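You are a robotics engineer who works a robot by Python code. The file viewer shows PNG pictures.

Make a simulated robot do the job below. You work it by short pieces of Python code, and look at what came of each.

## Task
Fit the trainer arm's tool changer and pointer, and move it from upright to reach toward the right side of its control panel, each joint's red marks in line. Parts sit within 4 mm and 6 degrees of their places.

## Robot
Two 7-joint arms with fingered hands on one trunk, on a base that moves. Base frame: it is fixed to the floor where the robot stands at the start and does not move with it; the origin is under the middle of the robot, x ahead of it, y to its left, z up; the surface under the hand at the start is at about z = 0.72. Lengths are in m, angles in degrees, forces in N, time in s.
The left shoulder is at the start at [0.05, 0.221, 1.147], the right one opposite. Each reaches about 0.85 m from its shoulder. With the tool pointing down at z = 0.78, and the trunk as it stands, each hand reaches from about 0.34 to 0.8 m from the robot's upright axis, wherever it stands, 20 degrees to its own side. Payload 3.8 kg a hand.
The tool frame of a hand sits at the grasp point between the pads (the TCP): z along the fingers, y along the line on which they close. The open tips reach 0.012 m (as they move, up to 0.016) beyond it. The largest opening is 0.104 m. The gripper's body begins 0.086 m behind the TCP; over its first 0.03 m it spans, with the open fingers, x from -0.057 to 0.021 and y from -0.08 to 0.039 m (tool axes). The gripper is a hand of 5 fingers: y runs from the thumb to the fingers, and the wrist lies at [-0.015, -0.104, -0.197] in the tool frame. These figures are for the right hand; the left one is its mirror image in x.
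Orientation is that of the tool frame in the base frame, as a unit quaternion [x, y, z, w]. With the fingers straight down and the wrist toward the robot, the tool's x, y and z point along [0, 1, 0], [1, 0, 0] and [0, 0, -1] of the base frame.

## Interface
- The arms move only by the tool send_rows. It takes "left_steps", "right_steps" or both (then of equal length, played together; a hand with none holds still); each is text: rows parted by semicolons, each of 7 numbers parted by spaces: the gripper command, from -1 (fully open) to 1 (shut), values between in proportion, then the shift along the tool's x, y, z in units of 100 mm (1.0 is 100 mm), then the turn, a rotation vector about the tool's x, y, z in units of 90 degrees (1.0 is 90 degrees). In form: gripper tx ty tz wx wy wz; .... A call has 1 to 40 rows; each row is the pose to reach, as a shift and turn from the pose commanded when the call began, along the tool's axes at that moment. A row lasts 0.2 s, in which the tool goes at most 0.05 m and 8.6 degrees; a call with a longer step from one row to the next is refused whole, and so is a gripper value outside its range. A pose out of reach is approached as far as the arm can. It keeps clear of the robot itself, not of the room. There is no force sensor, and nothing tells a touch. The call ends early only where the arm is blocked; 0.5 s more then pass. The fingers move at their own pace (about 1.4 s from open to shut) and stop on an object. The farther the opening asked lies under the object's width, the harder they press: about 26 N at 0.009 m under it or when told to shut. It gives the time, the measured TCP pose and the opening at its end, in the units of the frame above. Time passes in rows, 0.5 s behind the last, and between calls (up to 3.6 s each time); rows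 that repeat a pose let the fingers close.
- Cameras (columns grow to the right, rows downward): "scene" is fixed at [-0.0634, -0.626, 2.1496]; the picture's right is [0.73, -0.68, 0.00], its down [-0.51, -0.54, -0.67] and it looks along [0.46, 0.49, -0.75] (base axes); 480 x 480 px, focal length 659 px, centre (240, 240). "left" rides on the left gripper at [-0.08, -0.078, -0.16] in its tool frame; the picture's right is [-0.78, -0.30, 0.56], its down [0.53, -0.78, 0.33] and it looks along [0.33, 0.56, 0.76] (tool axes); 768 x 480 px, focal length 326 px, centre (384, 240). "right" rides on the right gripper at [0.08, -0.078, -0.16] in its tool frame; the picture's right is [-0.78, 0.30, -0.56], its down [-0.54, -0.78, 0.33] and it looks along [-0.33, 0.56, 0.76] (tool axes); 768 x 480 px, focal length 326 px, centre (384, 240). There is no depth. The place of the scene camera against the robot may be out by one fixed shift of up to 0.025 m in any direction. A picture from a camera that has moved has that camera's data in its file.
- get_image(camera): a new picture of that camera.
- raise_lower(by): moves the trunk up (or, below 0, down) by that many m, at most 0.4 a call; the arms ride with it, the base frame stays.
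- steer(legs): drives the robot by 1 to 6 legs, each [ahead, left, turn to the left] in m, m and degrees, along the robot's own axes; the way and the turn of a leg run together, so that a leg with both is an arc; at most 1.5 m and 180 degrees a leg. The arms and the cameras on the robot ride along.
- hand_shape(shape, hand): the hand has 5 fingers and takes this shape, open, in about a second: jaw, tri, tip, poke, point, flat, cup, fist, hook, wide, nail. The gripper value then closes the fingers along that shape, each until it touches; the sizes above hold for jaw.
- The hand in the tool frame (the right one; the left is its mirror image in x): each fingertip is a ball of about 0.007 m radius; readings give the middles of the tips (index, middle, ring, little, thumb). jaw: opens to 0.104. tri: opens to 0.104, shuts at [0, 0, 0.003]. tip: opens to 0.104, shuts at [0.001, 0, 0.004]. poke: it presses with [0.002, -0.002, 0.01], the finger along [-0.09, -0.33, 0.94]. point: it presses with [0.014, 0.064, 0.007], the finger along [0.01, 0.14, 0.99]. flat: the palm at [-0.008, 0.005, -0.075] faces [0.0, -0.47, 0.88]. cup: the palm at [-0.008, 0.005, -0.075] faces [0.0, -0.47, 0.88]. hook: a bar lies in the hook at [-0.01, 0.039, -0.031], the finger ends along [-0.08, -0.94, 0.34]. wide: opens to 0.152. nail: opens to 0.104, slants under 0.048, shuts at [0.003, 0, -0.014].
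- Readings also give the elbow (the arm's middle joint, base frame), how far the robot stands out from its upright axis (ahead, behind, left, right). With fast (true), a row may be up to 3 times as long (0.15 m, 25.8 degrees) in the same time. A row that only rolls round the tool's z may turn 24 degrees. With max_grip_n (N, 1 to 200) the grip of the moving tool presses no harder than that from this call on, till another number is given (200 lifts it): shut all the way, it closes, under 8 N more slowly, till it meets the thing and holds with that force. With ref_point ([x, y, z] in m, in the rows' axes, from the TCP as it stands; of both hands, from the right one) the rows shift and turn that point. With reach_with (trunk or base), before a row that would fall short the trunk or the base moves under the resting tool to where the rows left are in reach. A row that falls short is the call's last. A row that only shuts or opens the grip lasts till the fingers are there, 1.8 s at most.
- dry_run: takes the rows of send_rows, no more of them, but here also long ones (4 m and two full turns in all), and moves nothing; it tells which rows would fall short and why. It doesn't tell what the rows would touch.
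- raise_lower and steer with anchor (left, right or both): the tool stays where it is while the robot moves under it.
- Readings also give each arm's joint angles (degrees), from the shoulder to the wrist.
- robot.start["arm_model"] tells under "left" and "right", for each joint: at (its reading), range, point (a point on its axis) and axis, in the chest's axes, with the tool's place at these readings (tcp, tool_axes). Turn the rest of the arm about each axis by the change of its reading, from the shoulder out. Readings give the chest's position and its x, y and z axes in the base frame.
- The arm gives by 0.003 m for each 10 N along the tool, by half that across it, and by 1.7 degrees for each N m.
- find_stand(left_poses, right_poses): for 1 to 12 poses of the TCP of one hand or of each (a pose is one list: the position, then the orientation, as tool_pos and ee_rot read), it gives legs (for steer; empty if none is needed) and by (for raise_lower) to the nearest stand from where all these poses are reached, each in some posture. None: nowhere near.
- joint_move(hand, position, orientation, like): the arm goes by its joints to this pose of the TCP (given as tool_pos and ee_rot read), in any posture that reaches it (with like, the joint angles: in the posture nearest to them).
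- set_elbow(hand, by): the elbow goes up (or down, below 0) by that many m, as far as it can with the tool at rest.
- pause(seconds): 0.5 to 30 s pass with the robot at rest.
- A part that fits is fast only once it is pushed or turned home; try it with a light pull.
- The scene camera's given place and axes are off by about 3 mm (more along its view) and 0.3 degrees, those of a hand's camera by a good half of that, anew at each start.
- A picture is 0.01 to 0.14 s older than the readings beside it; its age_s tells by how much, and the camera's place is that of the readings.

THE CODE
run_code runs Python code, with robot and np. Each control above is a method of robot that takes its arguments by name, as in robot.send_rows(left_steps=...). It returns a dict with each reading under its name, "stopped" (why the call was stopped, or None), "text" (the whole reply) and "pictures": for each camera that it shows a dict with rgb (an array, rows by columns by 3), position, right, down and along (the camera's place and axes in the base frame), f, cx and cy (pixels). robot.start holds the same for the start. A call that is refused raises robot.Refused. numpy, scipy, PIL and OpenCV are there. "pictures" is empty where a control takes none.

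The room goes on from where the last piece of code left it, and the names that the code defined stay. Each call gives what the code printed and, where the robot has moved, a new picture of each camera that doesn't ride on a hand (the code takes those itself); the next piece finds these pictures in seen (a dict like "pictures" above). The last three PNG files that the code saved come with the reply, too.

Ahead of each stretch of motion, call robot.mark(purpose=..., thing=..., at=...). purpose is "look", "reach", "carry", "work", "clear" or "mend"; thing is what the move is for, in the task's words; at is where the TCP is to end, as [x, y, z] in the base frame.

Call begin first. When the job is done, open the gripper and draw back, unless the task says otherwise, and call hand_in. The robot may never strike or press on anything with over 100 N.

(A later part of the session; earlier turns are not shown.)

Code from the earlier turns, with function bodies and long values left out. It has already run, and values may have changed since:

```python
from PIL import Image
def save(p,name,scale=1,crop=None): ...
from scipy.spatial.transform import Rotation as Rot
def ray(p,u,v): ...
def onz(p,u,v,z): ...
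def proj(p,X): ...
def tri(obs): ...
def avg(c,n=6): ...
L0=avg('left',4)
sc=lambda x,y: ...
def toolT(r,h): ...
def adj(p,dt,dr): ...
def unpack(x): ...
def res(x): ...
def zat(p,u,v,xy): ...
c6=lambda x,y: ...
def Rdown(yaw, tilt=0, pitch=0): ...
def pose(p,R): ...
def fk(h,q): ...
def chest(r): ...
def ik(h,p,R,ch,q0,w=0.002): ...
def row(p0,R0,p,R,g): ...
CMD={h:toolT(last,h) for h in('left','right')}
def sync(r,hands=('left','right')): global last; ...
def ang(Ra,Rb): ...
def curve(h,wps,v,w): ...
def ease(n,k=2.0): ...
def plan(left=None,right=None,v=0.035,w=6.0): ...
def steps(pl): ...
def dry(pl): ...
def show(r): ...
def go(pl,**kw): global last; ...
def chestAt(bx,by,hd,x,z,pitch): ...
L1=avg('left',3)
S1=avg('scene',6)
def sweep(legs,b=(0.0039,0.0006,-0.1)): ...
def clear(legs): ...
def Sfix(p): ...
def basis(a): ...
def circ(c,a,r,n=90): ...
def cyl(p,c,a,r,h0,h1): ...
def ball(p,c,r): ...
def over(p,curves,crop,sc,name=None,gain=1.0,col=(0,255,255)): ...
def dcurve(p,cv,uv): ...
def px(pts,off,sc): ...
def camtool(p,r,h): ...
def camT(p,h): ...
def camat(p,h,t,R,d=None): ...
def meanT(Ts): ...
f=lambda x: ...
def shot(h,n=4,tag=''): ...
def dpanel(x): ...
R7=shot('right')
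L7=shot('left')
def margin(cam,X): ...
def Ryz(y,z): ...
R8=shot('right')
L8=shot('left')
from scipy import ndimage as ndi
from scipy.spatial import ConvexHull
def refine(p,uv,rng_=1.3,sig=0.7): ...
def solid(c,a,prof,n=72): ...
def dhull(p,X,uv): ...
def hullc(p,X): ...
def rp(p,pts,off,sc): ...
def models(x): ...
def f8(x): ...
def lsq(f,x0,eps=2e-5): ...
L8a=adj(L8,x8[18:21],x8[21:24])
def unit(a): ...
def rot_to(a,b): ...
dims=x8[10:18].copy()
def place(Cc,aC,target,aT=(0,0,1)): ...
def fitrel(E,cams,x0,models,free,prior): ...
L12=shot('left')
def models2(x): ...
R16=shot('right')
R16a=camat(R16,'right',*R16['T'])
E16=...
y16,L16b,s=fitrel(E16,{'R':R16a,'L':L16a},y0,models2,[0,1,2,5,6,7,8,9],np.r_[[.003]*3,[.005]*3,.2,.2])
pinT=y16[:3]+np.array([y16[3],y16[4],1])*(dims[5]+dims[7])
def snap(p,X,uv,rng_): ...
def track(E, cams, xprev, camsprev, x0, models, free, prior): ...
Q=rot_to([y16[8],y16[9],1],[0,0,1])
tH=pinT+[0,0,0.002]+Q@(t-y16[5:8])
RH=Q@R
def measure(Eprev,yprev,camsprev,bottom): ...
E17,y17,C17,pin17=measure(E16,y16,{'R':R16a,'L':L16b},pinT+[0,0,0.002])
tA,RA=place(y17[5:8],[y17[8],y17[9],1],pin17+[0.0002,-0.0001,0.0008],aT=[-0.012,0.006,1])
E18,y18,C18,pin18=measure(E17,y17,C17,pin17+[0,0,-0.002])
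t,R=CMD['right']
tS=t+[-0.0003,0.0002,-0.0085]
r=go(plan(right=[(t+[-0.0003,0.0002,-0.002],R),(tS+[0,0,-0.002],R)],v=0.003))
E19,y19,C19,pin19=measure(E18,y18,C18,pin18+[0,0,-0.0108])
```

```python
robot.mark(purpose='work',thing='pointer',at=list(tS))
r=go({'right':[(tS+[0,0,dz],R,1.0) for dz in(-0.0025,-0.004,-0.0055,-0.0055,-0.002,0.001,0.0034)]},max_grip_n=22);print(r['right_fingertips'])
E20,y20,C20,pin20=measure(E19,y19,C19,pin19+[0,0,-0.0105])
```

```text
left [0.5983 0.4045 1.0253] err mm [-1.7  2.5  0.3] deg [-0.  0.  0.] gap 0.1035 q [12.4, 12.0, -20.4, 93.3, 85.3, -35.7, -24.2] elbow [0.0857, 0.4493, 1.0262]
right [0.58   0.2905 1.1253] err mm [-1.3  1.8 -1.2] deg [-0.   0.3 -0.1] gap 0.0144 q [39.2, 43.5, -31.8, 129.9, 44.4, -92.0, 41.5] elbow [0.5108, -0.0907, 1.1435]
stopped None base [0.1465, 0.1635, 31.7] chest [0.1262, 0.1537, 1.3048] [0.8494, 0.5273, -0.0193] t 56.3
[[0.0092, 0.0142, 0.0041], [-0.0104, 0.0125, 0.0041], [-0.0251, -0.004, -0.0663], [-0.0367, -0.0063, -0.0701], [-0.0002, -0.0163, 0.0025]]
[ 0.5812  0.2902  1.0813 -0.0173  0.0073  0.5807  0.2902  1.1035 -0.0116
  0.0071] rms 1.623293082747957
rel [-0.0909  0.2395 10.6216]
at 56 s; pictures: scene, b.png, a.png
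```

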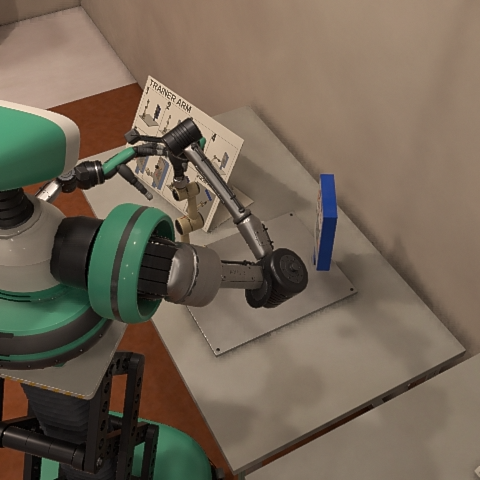

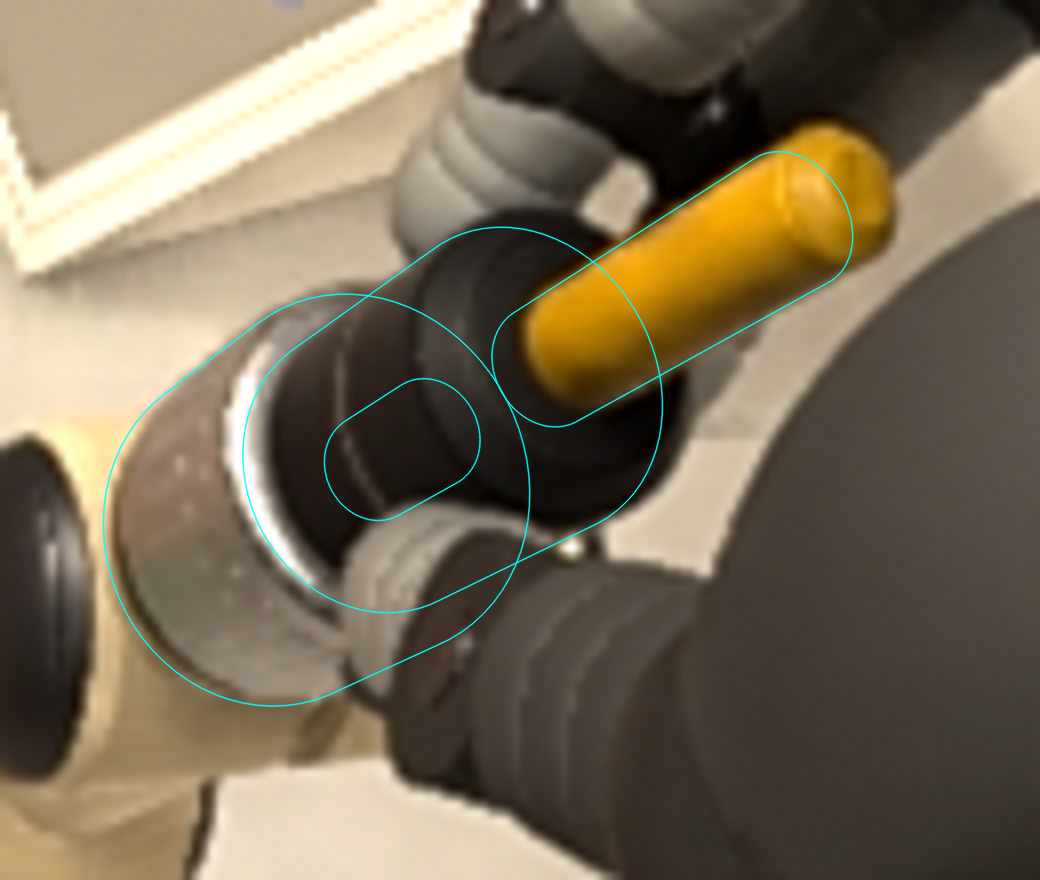

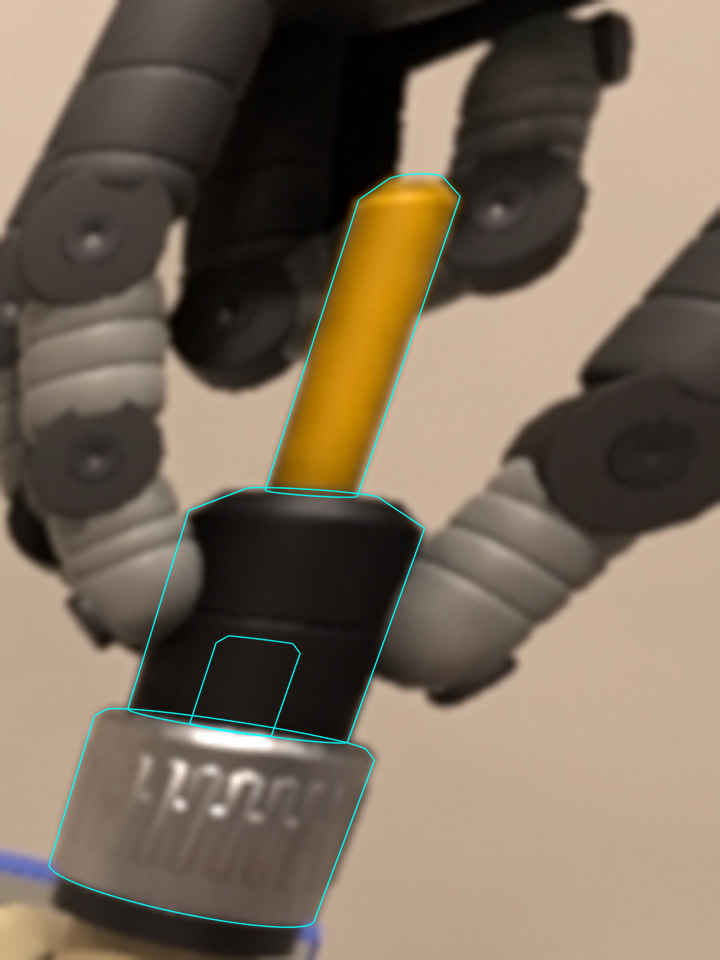

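```python
L0c=camat(L0,'left',*meanT([camT(L0,'left'),toolT(robot.start,'left')]));L1c=camat(L1,'left',*camT(L1,'left'));S1c=Sfix(S1)
Tm=dict(bx=0.6075,by=0.280,z0=0.733,psi=-110.,zs=0.80,l1=0.135,l2=0.115,lf=0.032,
 rb=0.032,hb=0.028,rfoot=0.044,
 rs1=0.029,s0=-0.028,s1=0.022,rs2=0.024,s2=0.046,ou=0.034,ru=0.012,
 re=0.021,e0=-0.018,e1=0.016,e2=0.046,of=0.0,rfa=0.011,
 rw=0.018,w0=-0.014,w1=0.014,w2=0.042,ot=0.028,q2=0.,q3=0.,q4=0.)
def frames(T):
    ps=np.radians(T['psi']);d=np.array([np.cos(ps),np.sin(ps),0]);n=np.array([d[1],-d[0],0]);z=np.array([0,0,1.])
    u=lambda a:np.cos(np.radians(a))*z+np.sin(np.radians(a))*d
    Sx=np.array([T['bx'],T['by'],T['zs']]);u1=u(T['q2']);u2=u(T['q2']+T['q3']);u3=u(T['q2']+T['q3']+T['q4'])
    Ex=Sx+T['l1']*u1;Wx=Ex+T['l2']*u2
    return dict(d=d,n=n,z=z,S=Sx,E=Ex,W=Wx,u1=u1,u2=u2,u3=u3,F=Wx+T['ot']*n+T['lf']*u3,B=np.array([T['bx'],T['by'],T['z0']]),u=u)
def parts(T):
    f=frames(T);n=f['n']
    return dict(foot=(f['B'],f['z'],[(0,T['rfoot']),(0.005,T['rfoot'])]),base=(f['B'],f['z'],[(0,T['rb']),(T['hb'],T['rb'])]),
     sh1=(f['S'],n,[(T['s0'],T['rs1']),(T['s1'],T['rs1'])]),sh2=(f['S'],n,[(T['s1'],T['rs2']),(T['s2'],T['rs2'])]),
     up=(f['S']+T['ou']*n,f['u1'],[(0,T['ru']),(T['l1'],T['ru'])]),
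     el2=(f['E'],n,[(T['e1'],T['re']),(T['e2'],T['re'])]),el1=(f['E'],n,[(T['e0'],T['re']),(T['e1'],T['re'])]),
     fa=(f['E']+T['of']*n,f['u2'],[(0,T['rfa']),(T['l2'],T['rfa'])]),
     wr1=(f['W'],n,[(T['w0'],T['rw']),(T['w1'],T['rw'])]),wr2=(f['W'],n,[(T['w1'],T['rw']),(T['w2'],T['rw'])]),
     fd=(f['F'],f['u3'],[(-0.005,0.0138),(0,0.0138)]),cb=(f['F'],f['u3'],[(0,0.0148),(0.0216,0.0148)]),
     pb=(f['F'],f['u3'],[(0.022,0.0116),(0.047,0.0116),(0.05,0.0075)]),ps=(f['F'],f['u3'],[(0.05,0.0045),(0.081,0.0045),(0.083,0.003)]))
def drawT(p,T,crop,sc,name=None,gain=1.3,skip=(),extra=[]):
    cv=[]
    for k,(c,a,pr) in parts(T).items():
        if k in skip: continue
        X=solid(c,a,pr)
        if ((X-p['position'])@p['along']).min()<0.02: continue
        cv.append(hullc(p,X))
        if k in('sh1','sh2','el1','el2','wr1','wr2','base'): cv+=[circ(c+a*h,a,r) for h,r in pr]
    return over(p,cv+extra,crop,sc,name,gain)
sk=('cb','pb','ps')
drawT(L0c,Tm,(60,120,470,340),3,'a.png',skip=sk);drawT(R7,Tm,(0,40,170,270),5,'b.png',skip=sk);drawT(L8a,Tm,(480,220,660,480),4,'c.png',skip=sk)
```

```text
at 56 s; pictures: a.png, b.png, c.png
```

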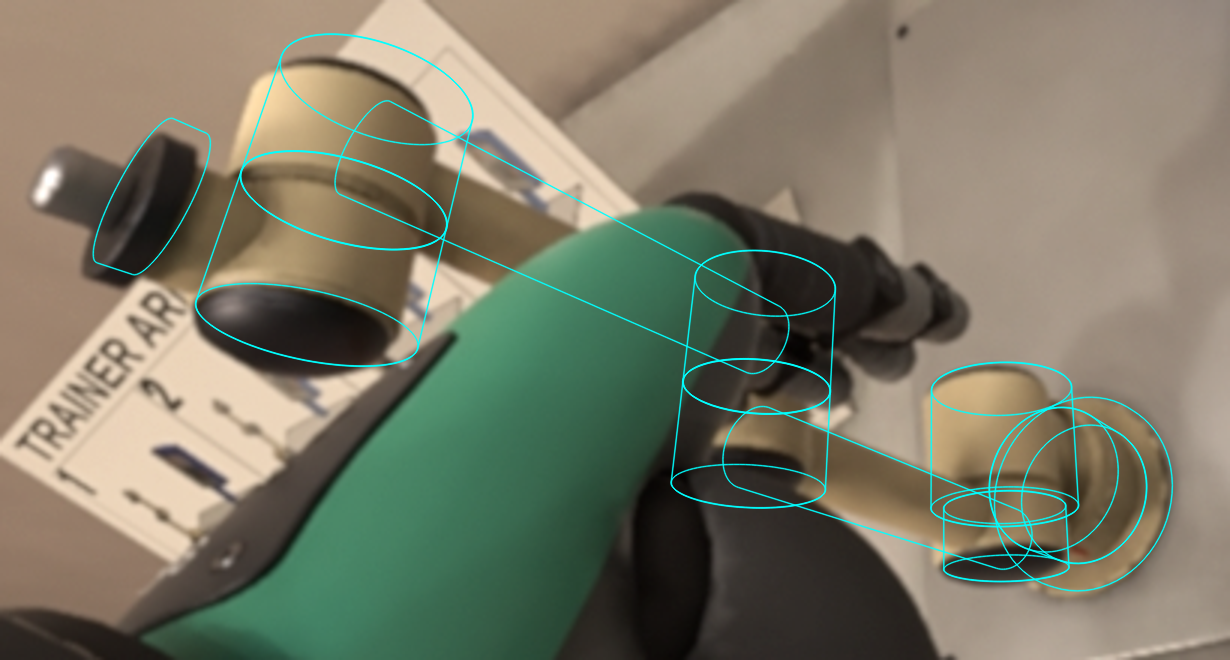

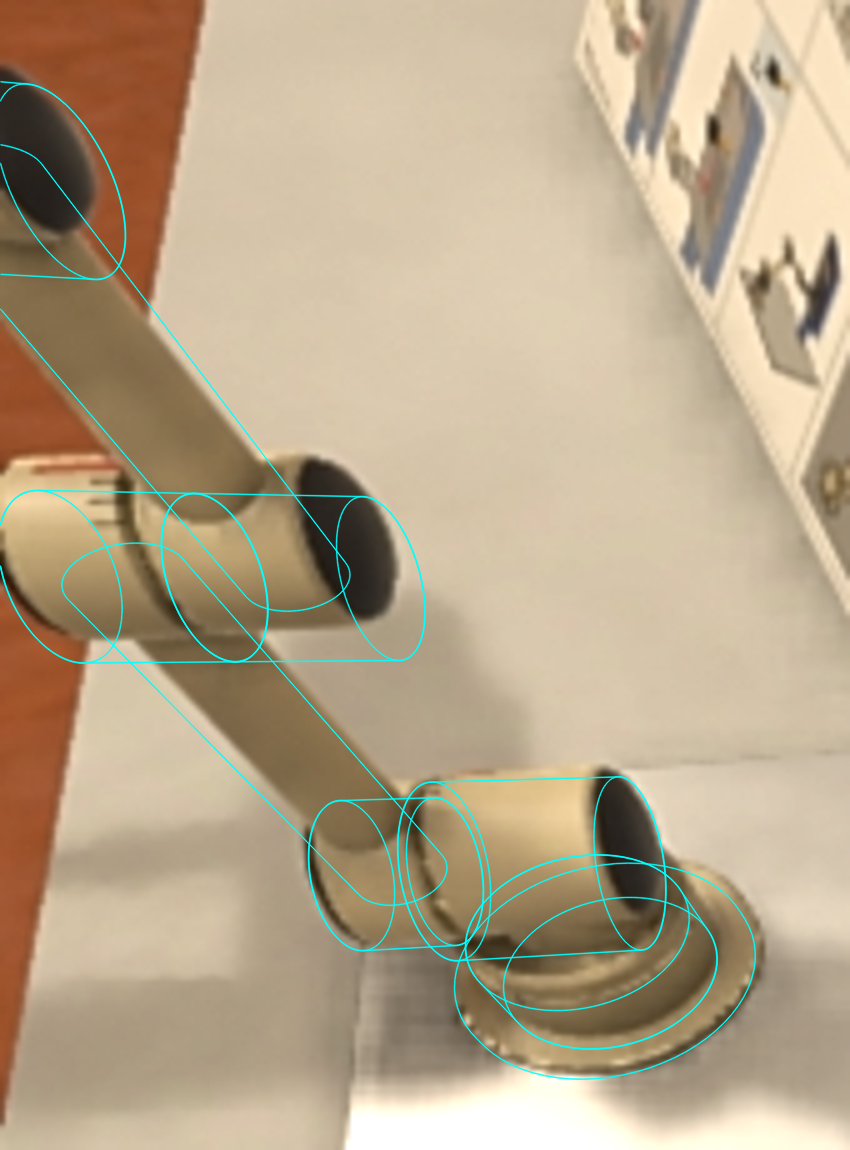

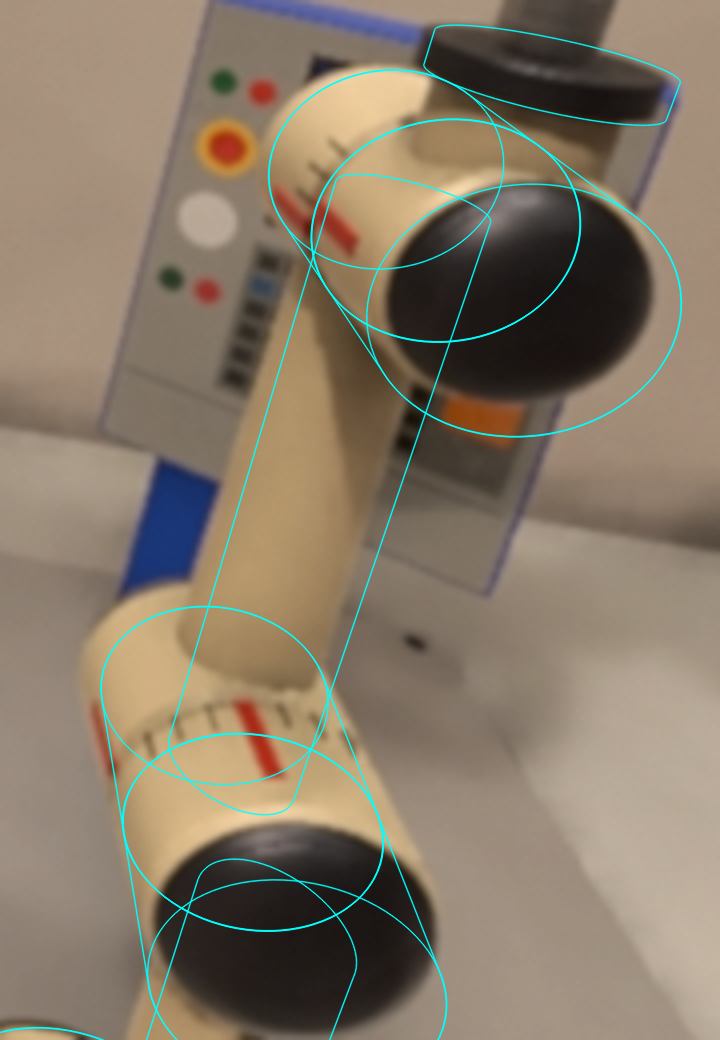

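```python
a0=((50,120),6);b0=((290,220),8);b1=((90,50),6);b7=((0,40),5);c8=((480,220),5);r8=((270,255),10);s1_=((140,160),8)
CAM={'L0':L0c,'L1':L1c,'R7':R7,'L8':L8,'R8':R8,'S1':S1c}
FE=[('L0','capW2',a0,[(450,620),(490,582),(590,567),(700,583),(800,635),(800,725),(690,752),(570,738),(480,685)]),
('L0','wr1',a0,[(530,300),(555,210),(920,390)]),('L0','capW1',a0,[(640,120),(700,114),(790,135),(870,180)]),('L0','wr2',a0,[(880,560),(865,640)]),
('L0','seamW',a0,[(600,335),(700,340),(800,378),(870,430)]),('L0','fa',a0,[(970,340),(1100,400),(1180,440),(930,515),(1020,560)]),
('L0','fd',a0,[(330,308),(236,490),(262,564),(420,283)]),
('L0','capS2',b0,[(668,715),(720,680),(820,658),(920,652),(1000,672),(975,718),(900,752),(800,763),(710,750)]),
('L0','sh1',b0,[(622,300),(630,420)]),('L0','capS1',b0,[(700,198),(800,174),(880,185)]),('L0','seamS',b0,[(780,475),(850,470),(930,480)]),
('L0','sh2',b0,[(1000,590),(652,670)]),('L0','up',b0,[(380,358),(500,405),(620,450),(340,535),(480,588),(600,632)]),
('L0','foot',b0,[(1060,255),(1150,280),(1240,365),(1275,490),(1240,620),(1170,718),(1080,778),(980,790)]),('L0','capE2',b0,[(120,393),(220,405),(300,445)]),
('L1','capW2',b1,[(322,460),(350,412),(420,398),(520,420),(600,475),(632,535),(590,585),(520,602),(420,580),(345,520)]),
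('L1','capW1',b1,[(470,97),(540,98),(620,135),(680,200)]),('L1','wr1',b1,[(390,200),(405,150),(680,380)]),
('L1','fa',b1,[(740,320),(880,410),(1020,505),(1100,555),(700,470),(850,570),(1000,660)]),('L1','capE1',b1,[(1140,548),(1200,540),(1280,570)]),
('L1','el1',b1,[(1335,660),(1333,720)]),('L1','el2',b1,[(1332,790)]),('L1','seamE',b1,[(1160,695),(1240,703),(1300,728)]),
('L1','fd',b1,[(235,203),(160,345),(180,385),(305,178)]),
('R7','capE1',b7,[(310,458),(350,470),(385,515),(397,570),(380,615),(345,605),(312,550),(300,490)]),('R7','el2',b7,[(60,456),(110,638)]),('R7','el1',b7,[(280,457),(300,628)]),
('R7','seamE',b7,[(130,500),(140,570),(170,620)]),('R7','capS1',b7,[(600,768),(635,785),(660,840),(660,895),(640,912),(605,870),(592,810)]),
('R7','sh1',b7,[(470,774),(560,768)]),('R7','capW1',b7,[(50,88),(85,140),(94,190),(70,232),(30,215)]),
('R7','foot',b7,[(700,870),(750,915),(762,960),(735,1020),(660,1062),(580,1075),(500,1055),(462,1015)]),
('R7','fa',b7,[(110,280),(230,430),(40,350),(100,430)]),('R7','up',b7,[(290,670),(370,770),(170,680),(280,790)]),
('L8','capW2',c8,[(487,370),(520,280),(590,238),(660,227),(740,245),(800,305),(816,365),(790,440),(720,488),(640,500),(560,480),(505,432)]),
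('L8','capE2',c8,[(195,1150),(225,1080),(290,1040),(365,1030),(450,1048),(520,1105),(545,1170),(520,1235),(450,1280),(380,1290),(290,1270),(220,1220)]),
('L8','seamW',c8,[(470,170),(420,215),(390,270)]),('L8','wr1',c8,[(330,185),(370,115),(450,83)]),
('L8','fa',c8,[(340,400),(290,570),(245,720),(495,510),(455,660),(420,780)]),('L8','seamE',c8,[(170,925),(230,888),(300,872)]),
('L8','el1',c8,[(102,830),(130,768),(200,730)]),('L8','el2',c8,[(150,1030),(490,1010)]),
('L8','fd',((570,90),7),[(150,955),(200,957),(450,1012),(500,1035),(101,1000),(526,1090),(160,1062),(300,1103),(400,1119),(470,1124)]),
('R8','fd',r8,[(390,242),(290,268),(230,322),(500,275),(560,340),(582,420),(380,630),(290,605),(240,568),(480,600)]),
('R8','wr1',r8,[(620,305),(760,295),(700,715)]),('R8','wr2',r8,[(280,780),(480,755)]),('R8','capW2',r8,[(150,400),(113,490),(115,600),(145,710),(190,765)]),
('S1','capS2',s1_,[(315,765),(345,790),(372,850),(368,893),(335,865),(312,810)]),('S1','capE2',s1_,[(290,478),(322,505),(343,560),(335,598),(300,570),(280,515)]),
('S1','foot',s1_,[(345,930),(380,995),(470,1020),(560,995),(610,920)])]
FP=[(c,k,px(p,*o) if k.startswith('seam') else refine(CAM[c],px(p,*o),1.0)) for c,k,o,p in FE]
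Tm.update(cs1=0.024,cs2=0.02,ce=0.019,cw=0.015,dome=0.004,rw2=0.017,re2=0.021,l1=0.148,l2=0.105)
def feat(T,k,P_=None,f=None):
    f=f or frames(T);n=f['n'];P_=P_ or parts(T)
    if k.startswith('cap'):
        c={'S':f['S'],'E':f['E'],'W':f['W']}[k[3]];sg=1 if k[4]=='2' else -1
        h=T[{'capS1':'s0','capS2':'s2','capE1':'e0','capE2':'e2','capW1':'w0','capW2':'w2'}[k]];r=T[{'capS1':'cs1','capS2':'cs2','capE1':'ce','capE2':'ce','capW1':'cw','capW2':'cw'}[k]]
        return solid(c,n,[(h+sg*T['dome']*np.sin(t),r*np.cos(t)) for t in(0,0.5,0.9,1.3)],48)
    if k.startswith('seam'):
        c,h,r={'S':(f['S'],'s1','rs2'),'E':(f['E'],'e1','re'),'W':(f['W'],'w1','rw')}[k[4]]
        return circ(c+n*T[h],n,T[r],60)[:-1]
    return solid(*P_[k],48)
keys=['bx','by','psi','zs','l1','l2','lf','rfoot','rs1','s0','s1','rs2','s2','ou','ru','re','e0','e1','e2','of','rfa','rw','w0','w1','w2','ot','cs1','cs2','ce','cw','dome']
sc_=np.array([1000. if k=='psi' else 1 for k in keys]);cn=list(CAM)
def unp(z):
    T=dict(Tm);T.update({k:v*s for k,v,s in zip(keys,z,sc_)})
    return T,{c:adj(CAM[c],z[len(keys)+6*i:len(keys)+6*i+3],z[len(keys)+6*i+3:len(keys)+6*i+6]) for i,c in enumerate(cn)}
z0=np.r_[[Tm[k]/s for k,s in zip(keys,sc_)],np.zeros(6*len(cn))]
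def fT(z):
    T,Cs=unp(z);P_=parts(T);f=frames(T);cache={}
    out=[]
    for c,k,uv in FP:
        if k not in cache: cache[k]=feat(T,k,P_,f)
        out.append(dhull(Cs[c],cache[k],uv)/0.4)
    pr=np.concatenate([np.r_[[0.004 if c=='S1' else 0.0008 if c[0]=='R' else 0.0015]*3,[0.003]*3] for c in cn])
    return np.concatenate(out+[z[len(keys):]/pr,(z[:len(keys)]-z0[:len(keys)])/0.02])
s=lsq(fT,z0);T1,Cs=unp(s.x)
print({k:round(float(T1[k]),4) for k in keys},'rms',np.sqrt(np.mean(s.fun**2)));print(s.sd[:7]);print(s.x[len(keys):].reshape(-1,6))
drawT(Cs['L0'],T1,(60,120,470,340),3,'a.png',skip=sk);drawT(Cs['R7'],T1,(0,40,170,270),5,'b.png',skip=sk);drawT(Cs['L8'],T1,(480,220,660,480),4,'c.png',skip=sk)
```

```text
{'bx': 0.6103, 'by': 0.2826, 'psi': -105.1228, 'zs': 0.8043, 'l1': 0.1397, 'l2': 0.1098, 'lf': 0.0298, 'rfoot': 0.045, 'rs1': 0.0262, 's0': -0.0258, 's1': 0.0195, 'rs2': 0.0262, 's2': 0.0442, 'ou': 0.0324, 'ru': 0.0109, 're': 0.0217, 'e0': -0.0118, 'e1': 0.0201, 'e2': 0.0443, 'of': 0.0051, 'rfa': 0.0106, 'rw': 0.0169, 'w0': -0.0079, 'w1': 0.0191, 'w2': 0.0435, 'ot': 0.0313, 'cs1': 0.0245, 'cs2': 0.0233, 'ce': 0.0204, 'cw': 0.0157, 'dome': 0.0074} rms 1.1517604067047174
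[0.001  0.0008 0.0002 0.0007 0.0006 0.0003 0.0001]
[[ 0.0005 -0.0009  0.0008  0.0013 -0.0015 -0.0016]
 [ 0.0024 -0.0004  0.0026  0.0015  0.0011 -0.0006]
 [-0.0003  0.     -0.0012  0.0016 -0.0039  0.0023]
 [-0.0002  0.0016  0.0016 -0.0059 -0.      0.0024]
 [-0.0003 -0.      0.0002 -0.0003  0.0024 -0.0011]
 [-0.0003 -0.0006  0.004  -0.      0.0006 -0.0002]]
at 56 s; pictures: a.png, b.png, c.png
```

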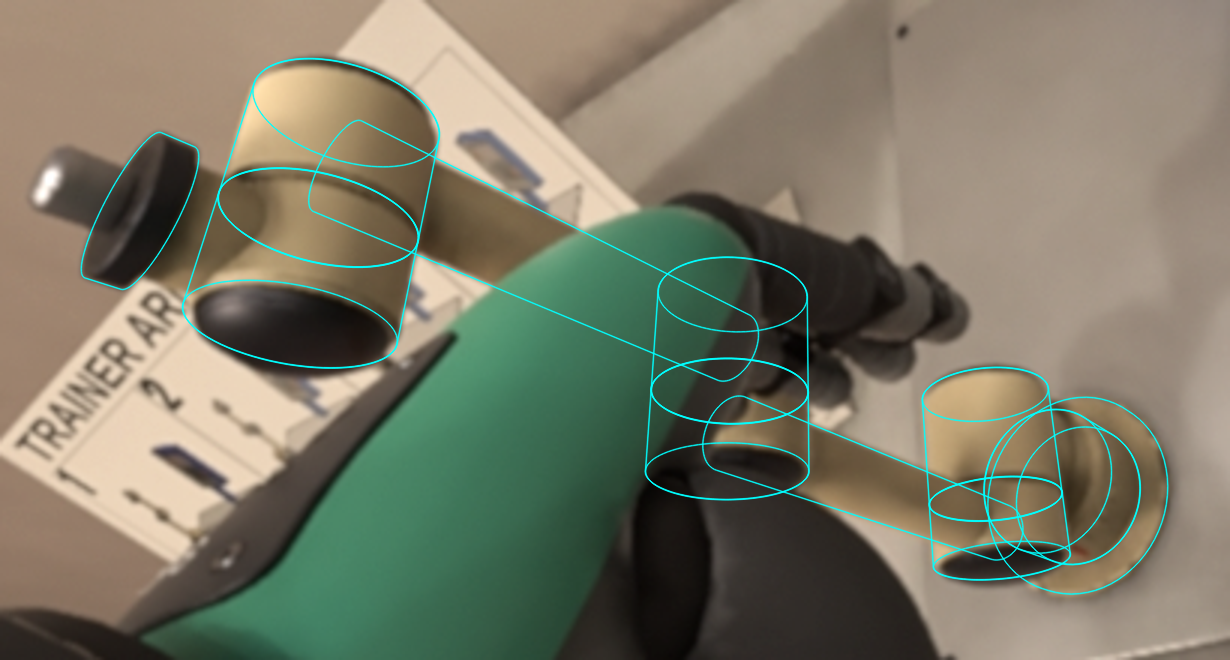

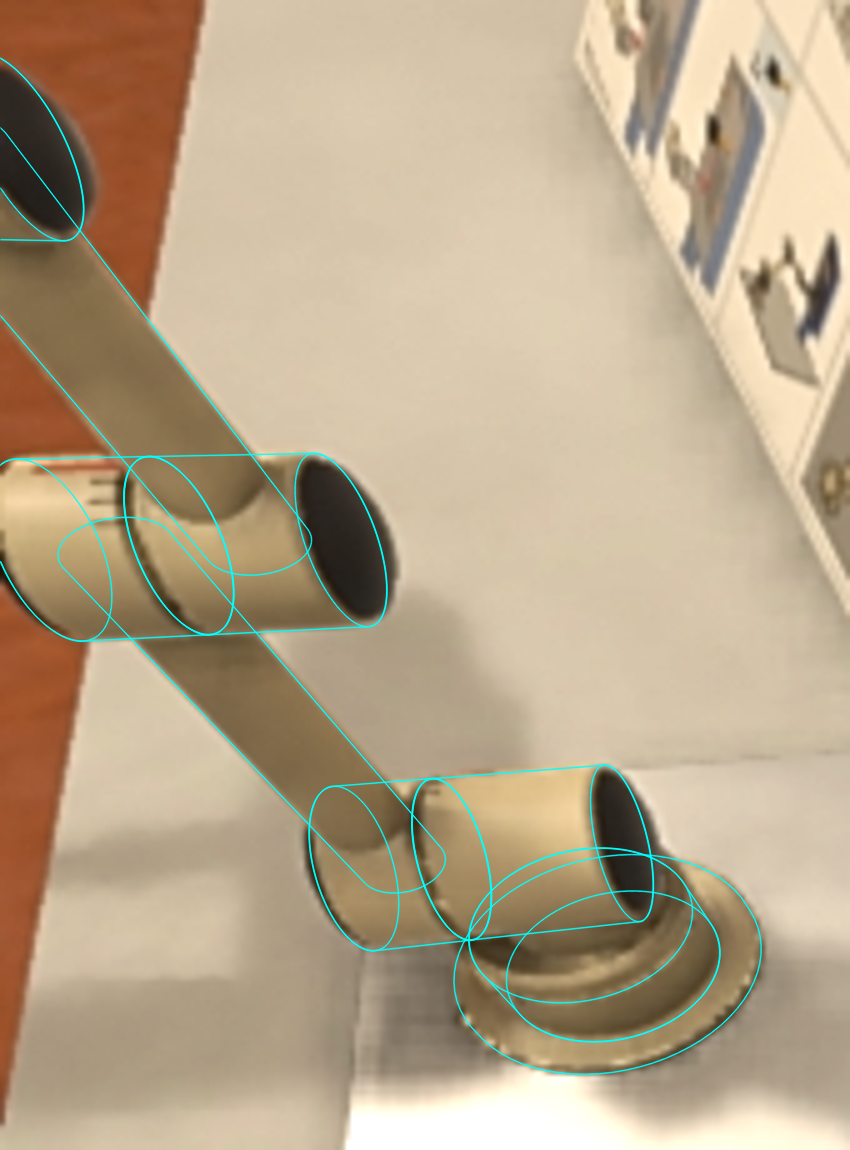

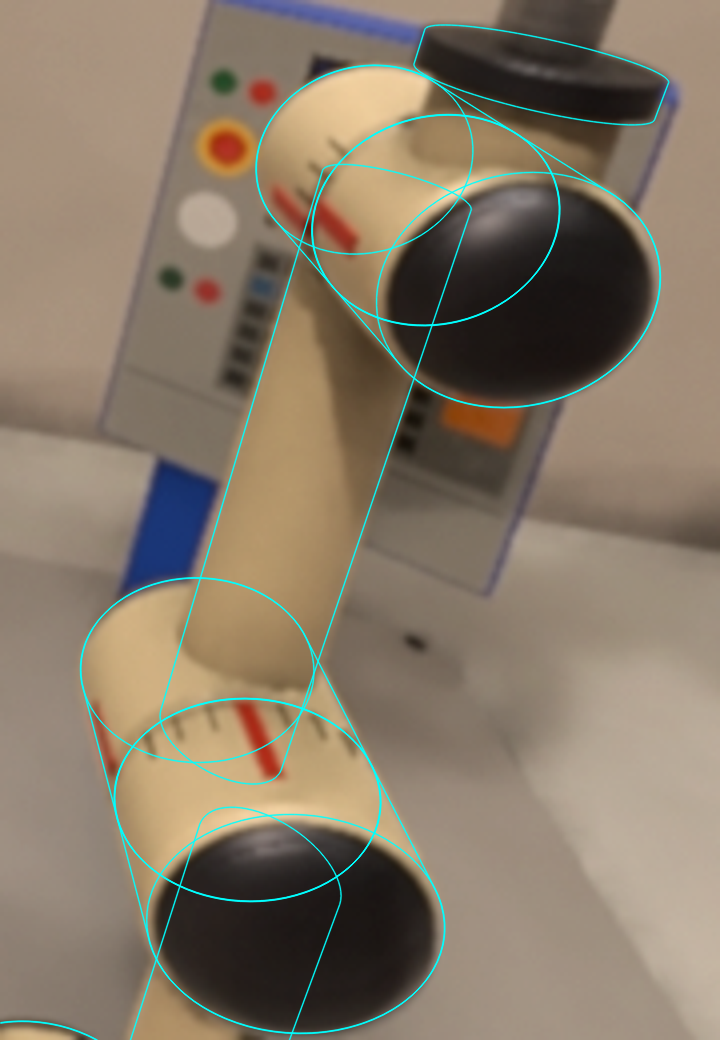

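```python
def hitcyl(p,uv,c,a,r):
    o,d=ray(p,*uv);a=unit(a);oo=o-c;op=oo-a*(oo@a);dp=d-a*(d@a);A=dp@dp;Bq=op@dp;Cq=op@op-r*r;D=Bq*Bq-A*Cq
    t=(-Bq-np.sqrt(max(D,0)))/A;return o+t*d-c,D>0
def markang(p,pts,o,T,j):
    f=frames(T);out=[]
    for uv in px(pts,*o):
        if j=='B':
            X,ok=hitcyl(p,uv,f['B'],f['z'],T['rb']);out.append((round(np.degrees(np.arctan2(X[1],X[0]))%360,1),round(X[2],4),bool(ok)))
        else:
            X,ok=hitcyl(p,uv,f[j],f['n'],T[{'S':'rs1','E':'re','W':'rw'}[j]]);out.append((round(np.degrees(np.arctan2(X@f['d'],X[2])),1),round(X@f['n'],4),bool(ok)))
    return [(float(a),float(b),c) for a,b,c in out]
print('E fixed',markang(Cs['L8'],[(308,882),(342,968)],c8,T1,'E'))
print('E moving',markang(Cs['L8'],[(121,885),(143,965)],c8,T1,'E'))
print('E ticks',markang(Cs['L8'],[(188,932),(223,910),(265,897),(355,892),(398,907),(435,925)],c8,T1,'E'))
print('W fixed',markang(Cs['L8'],[(345,240),(385,285)],c8,T1,'W'))
print('W moving',markang(Cs['L8'],[(400,258),(442,312)],c8,T1,'W'))
print('W ticks',markang(Cs['L8'],[(425,187),(400,215),(382,245)],c8,T1,'W'))
print('B fixed',markang(Cs['L0'],[(1018,663),(1058,677)],b0,T1,'B'),markang(Cs['L1'],[(648,712),(705,740)],((330,175),10),T1,'B'),markang(Cs['S1'],[(397,915),(397,938)],s1_,T1,'B'))
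print('L7',markang(L7,[(1533,207)],((0,0),2),T1,'B'))
a=over(L7,[],(718,55,768,145),9,None,1.5);b=drawT(L7,T1,(718,55,768,145),9,None,1.5,skip=('sh1','sh2','up','el1','el2','fa','wr1','wr2','fd','cb','pb','ps'));Image.fromarray(np.hstack([a,b])).save('a.png')
over(R7,[],(50,180,160,260),12,'b.png',1.2)
# sheet pictures
src=np.float32([[70/2,415/2],[738/2,468/2],[713/2,931/2],[-100/2,950/2]])
over(L12,[],(265,355,365,470),10,'c.png',1.5)
```

```text
E fixed [(-14.9, 0.0217, True), (-15.5, 0.0365, True)]
E moving [(-92.8, 0.0027, True), (-92.5, 0.0183, True)]
E ticks [(-62.0, 0.0231, True), (-46.3, 0.0232, True), (-30.8, 0.0235, True), (0.0, 0.0227, True), (15.0, 0.023, True), (31.9, 0.0219, True)]
W fixed [(-105.1, 0.0024, True), (-105.7, 0.0173, True)]
W moving [(-89.3, 0.0205, True), (-92.8, 0.0343, True)]
W ticks [(-60.7, 0.0164, True), (-75.7, 0.016, True), (-91.2, 0.0148, True)]
B fixed [(176.0, 0.0237, True), (176.5, 0.0108, True)] [(176.4, 0.0254, True), (178.0, 0.0112, True)] [(176.8, 0.0248, True), (174.4, 0.0112, True)]
L7 [(121.1, 0.0251, True)]
at 56 s; pictures: a.png, b.png, c.png
```

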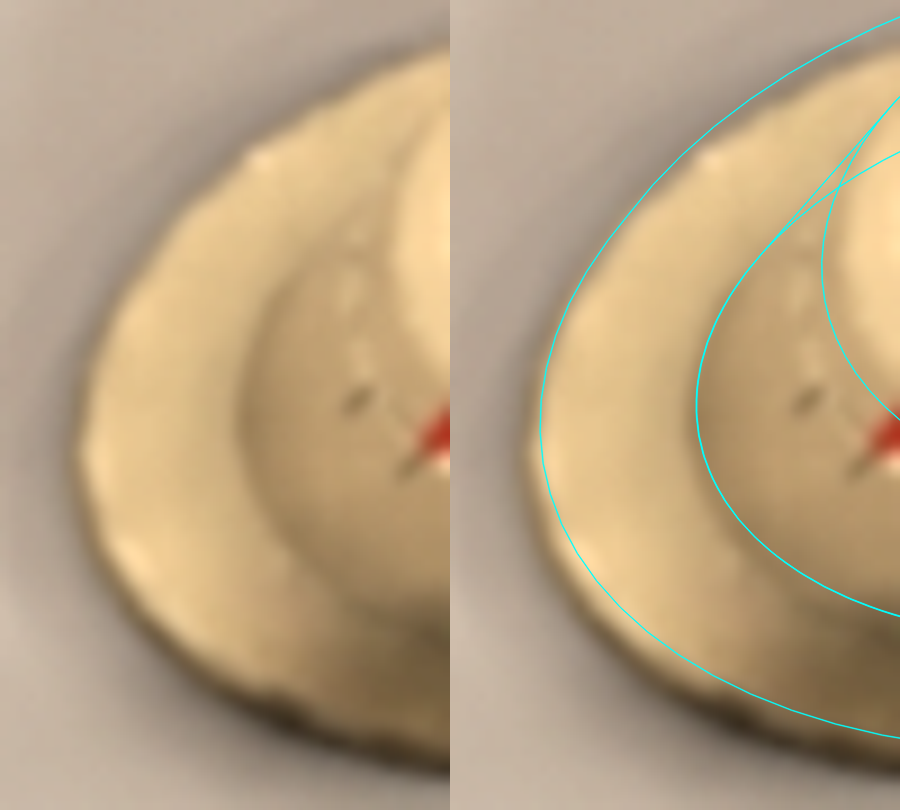

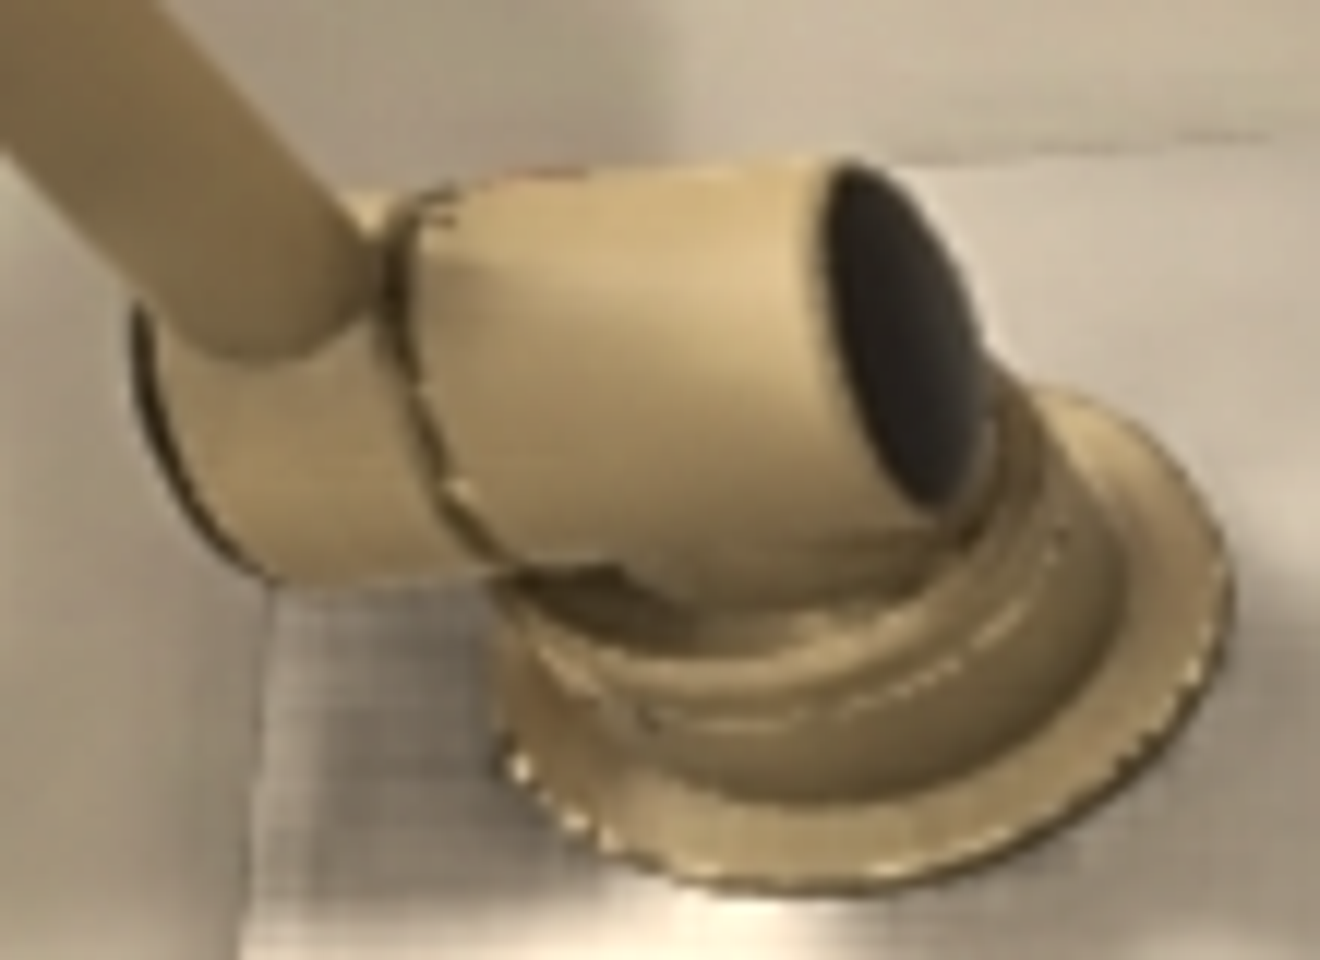

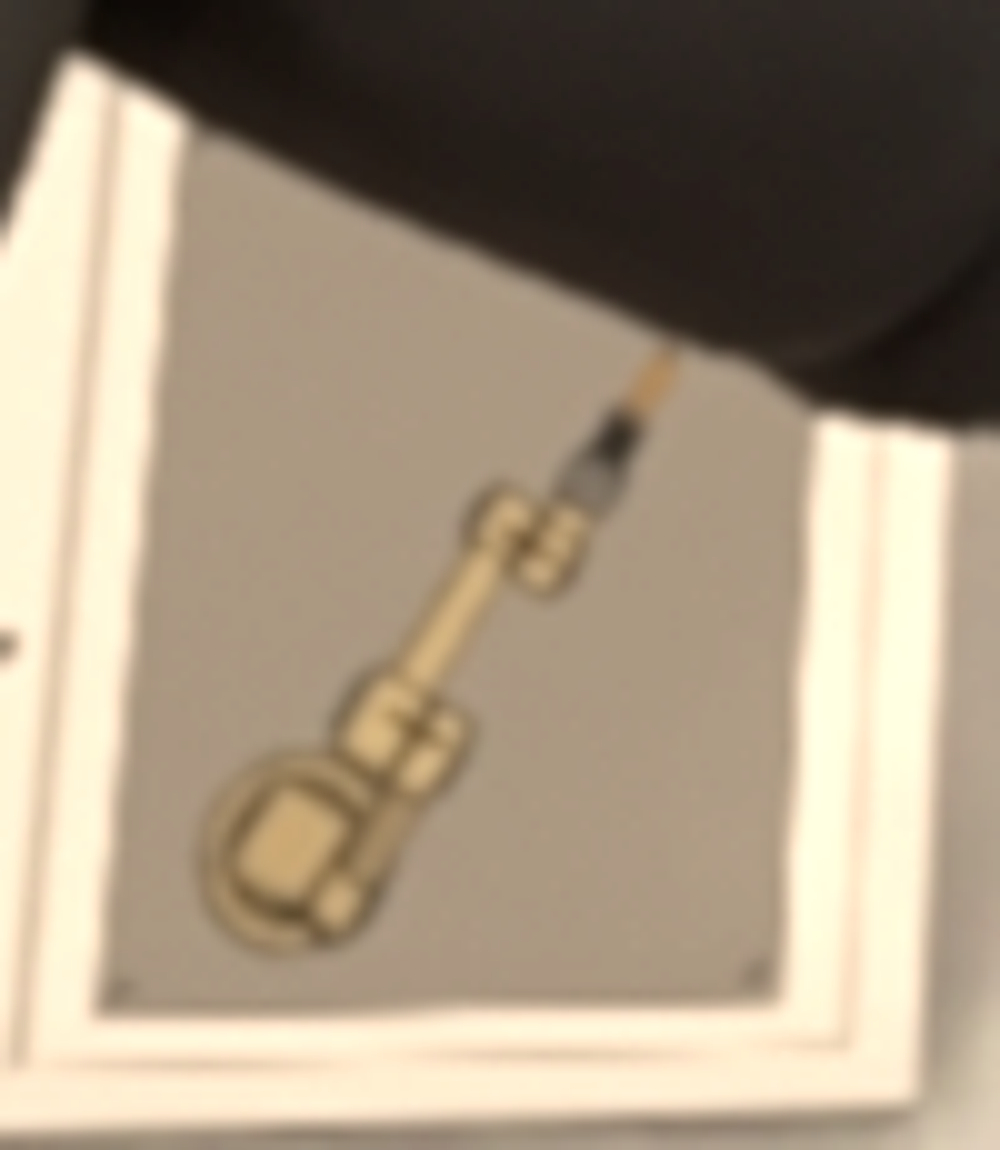

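```python
def about(T0,c,a,deg):
    Q=Rot.from_rotvec(unit(a)*np.radians(deg)).as_matrix();return c+Q@(T0[0]-c),Q@T0[1]
f=frames(T1);ax=np.cross(f['z'],f['d']);print(ax,f['n'],f['W'])   # +ax bends forward
Tn=(tS+[0,0,0.0008],CMD['right'][1])
end=about(Tn,f['W'],ax,-15)
print(robot.dry_run(right_steps=row(*CMD['right'],*end,1.0))['text'])
robot.mark(purpose='work',thing="trainer arm's wrist joint",at=list(end[0]))
r=go({'right':[(*about(Tn,f['W'],ax,-a),1.0) for a in(0,1.5,4,6.5,8)]},max_grip_n=22);print(r['right_fingertips'])
R21=shot('right');L21=shot('left')
L21a=dict(Cs['L8']);L21a['rgb']=L21['rgb']
T=dict(T1);T['q4']=-8
a=drawT(L21a,T,(480,30,730,480),3,None);b=over(L21a,[],(480,30,730,480),3,None,1.4);Image.fromarray(np.hstack([a,b])).save('a.png')
over(L21a,[],(535,235,605,305),12,'b.png',1.4)
```

```text
[ 0.9654 -0.2609  0.    ] [-0.9654  0.2609  0.    ] [0.6103 0.2826 1.0539]
every row is in reach
right fingertips at the last pose, as now bent (base frame): [[0.588, 0.323, 1.116], [0.6, 0.308, 1.118], [0.606, 0.298, 1.19], [0.613, 0.289, 1.195], [0.573, 0.296, 1.124]]
left [0.5981 0.4041 1.0255] err mm [-1.9  2.1  0.5] deg [-0.  0.  0.] gap 0.1035 q [12.4, 12.0, -20.4, 93.3, 85.3, -35.7, -24.2] elbow [0.0857, 0.4493, 1.0262]
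right [0.5834 0.2973 1.1246] err mm [-0.4 -0.9  1.1] deg [-0.1  0.1 -0.2] gap 0.0139 q [47.2, 37.8, -37.3, 123.0, 45.1, -100.7, 39.9] elbow [0.5242, -0.0538, 1.1515]
stopped None base [0.1465, 0.1634, 31.7] chest [0.1259, 0.1532, 1.3049] [0.8495, 0.5272, -0.0188] t 57.8
[[0.0073, 0.0139, 0.0041], [-0.0104, 0.0125, 0.0041], [-0.0251, -0.004, -0.0663], [-0.0367, -0.0063, -0.0701], [-0.0008, -0.0156, 0.0019]]
at 58 s; pictures: scene, a.png, b.png
```

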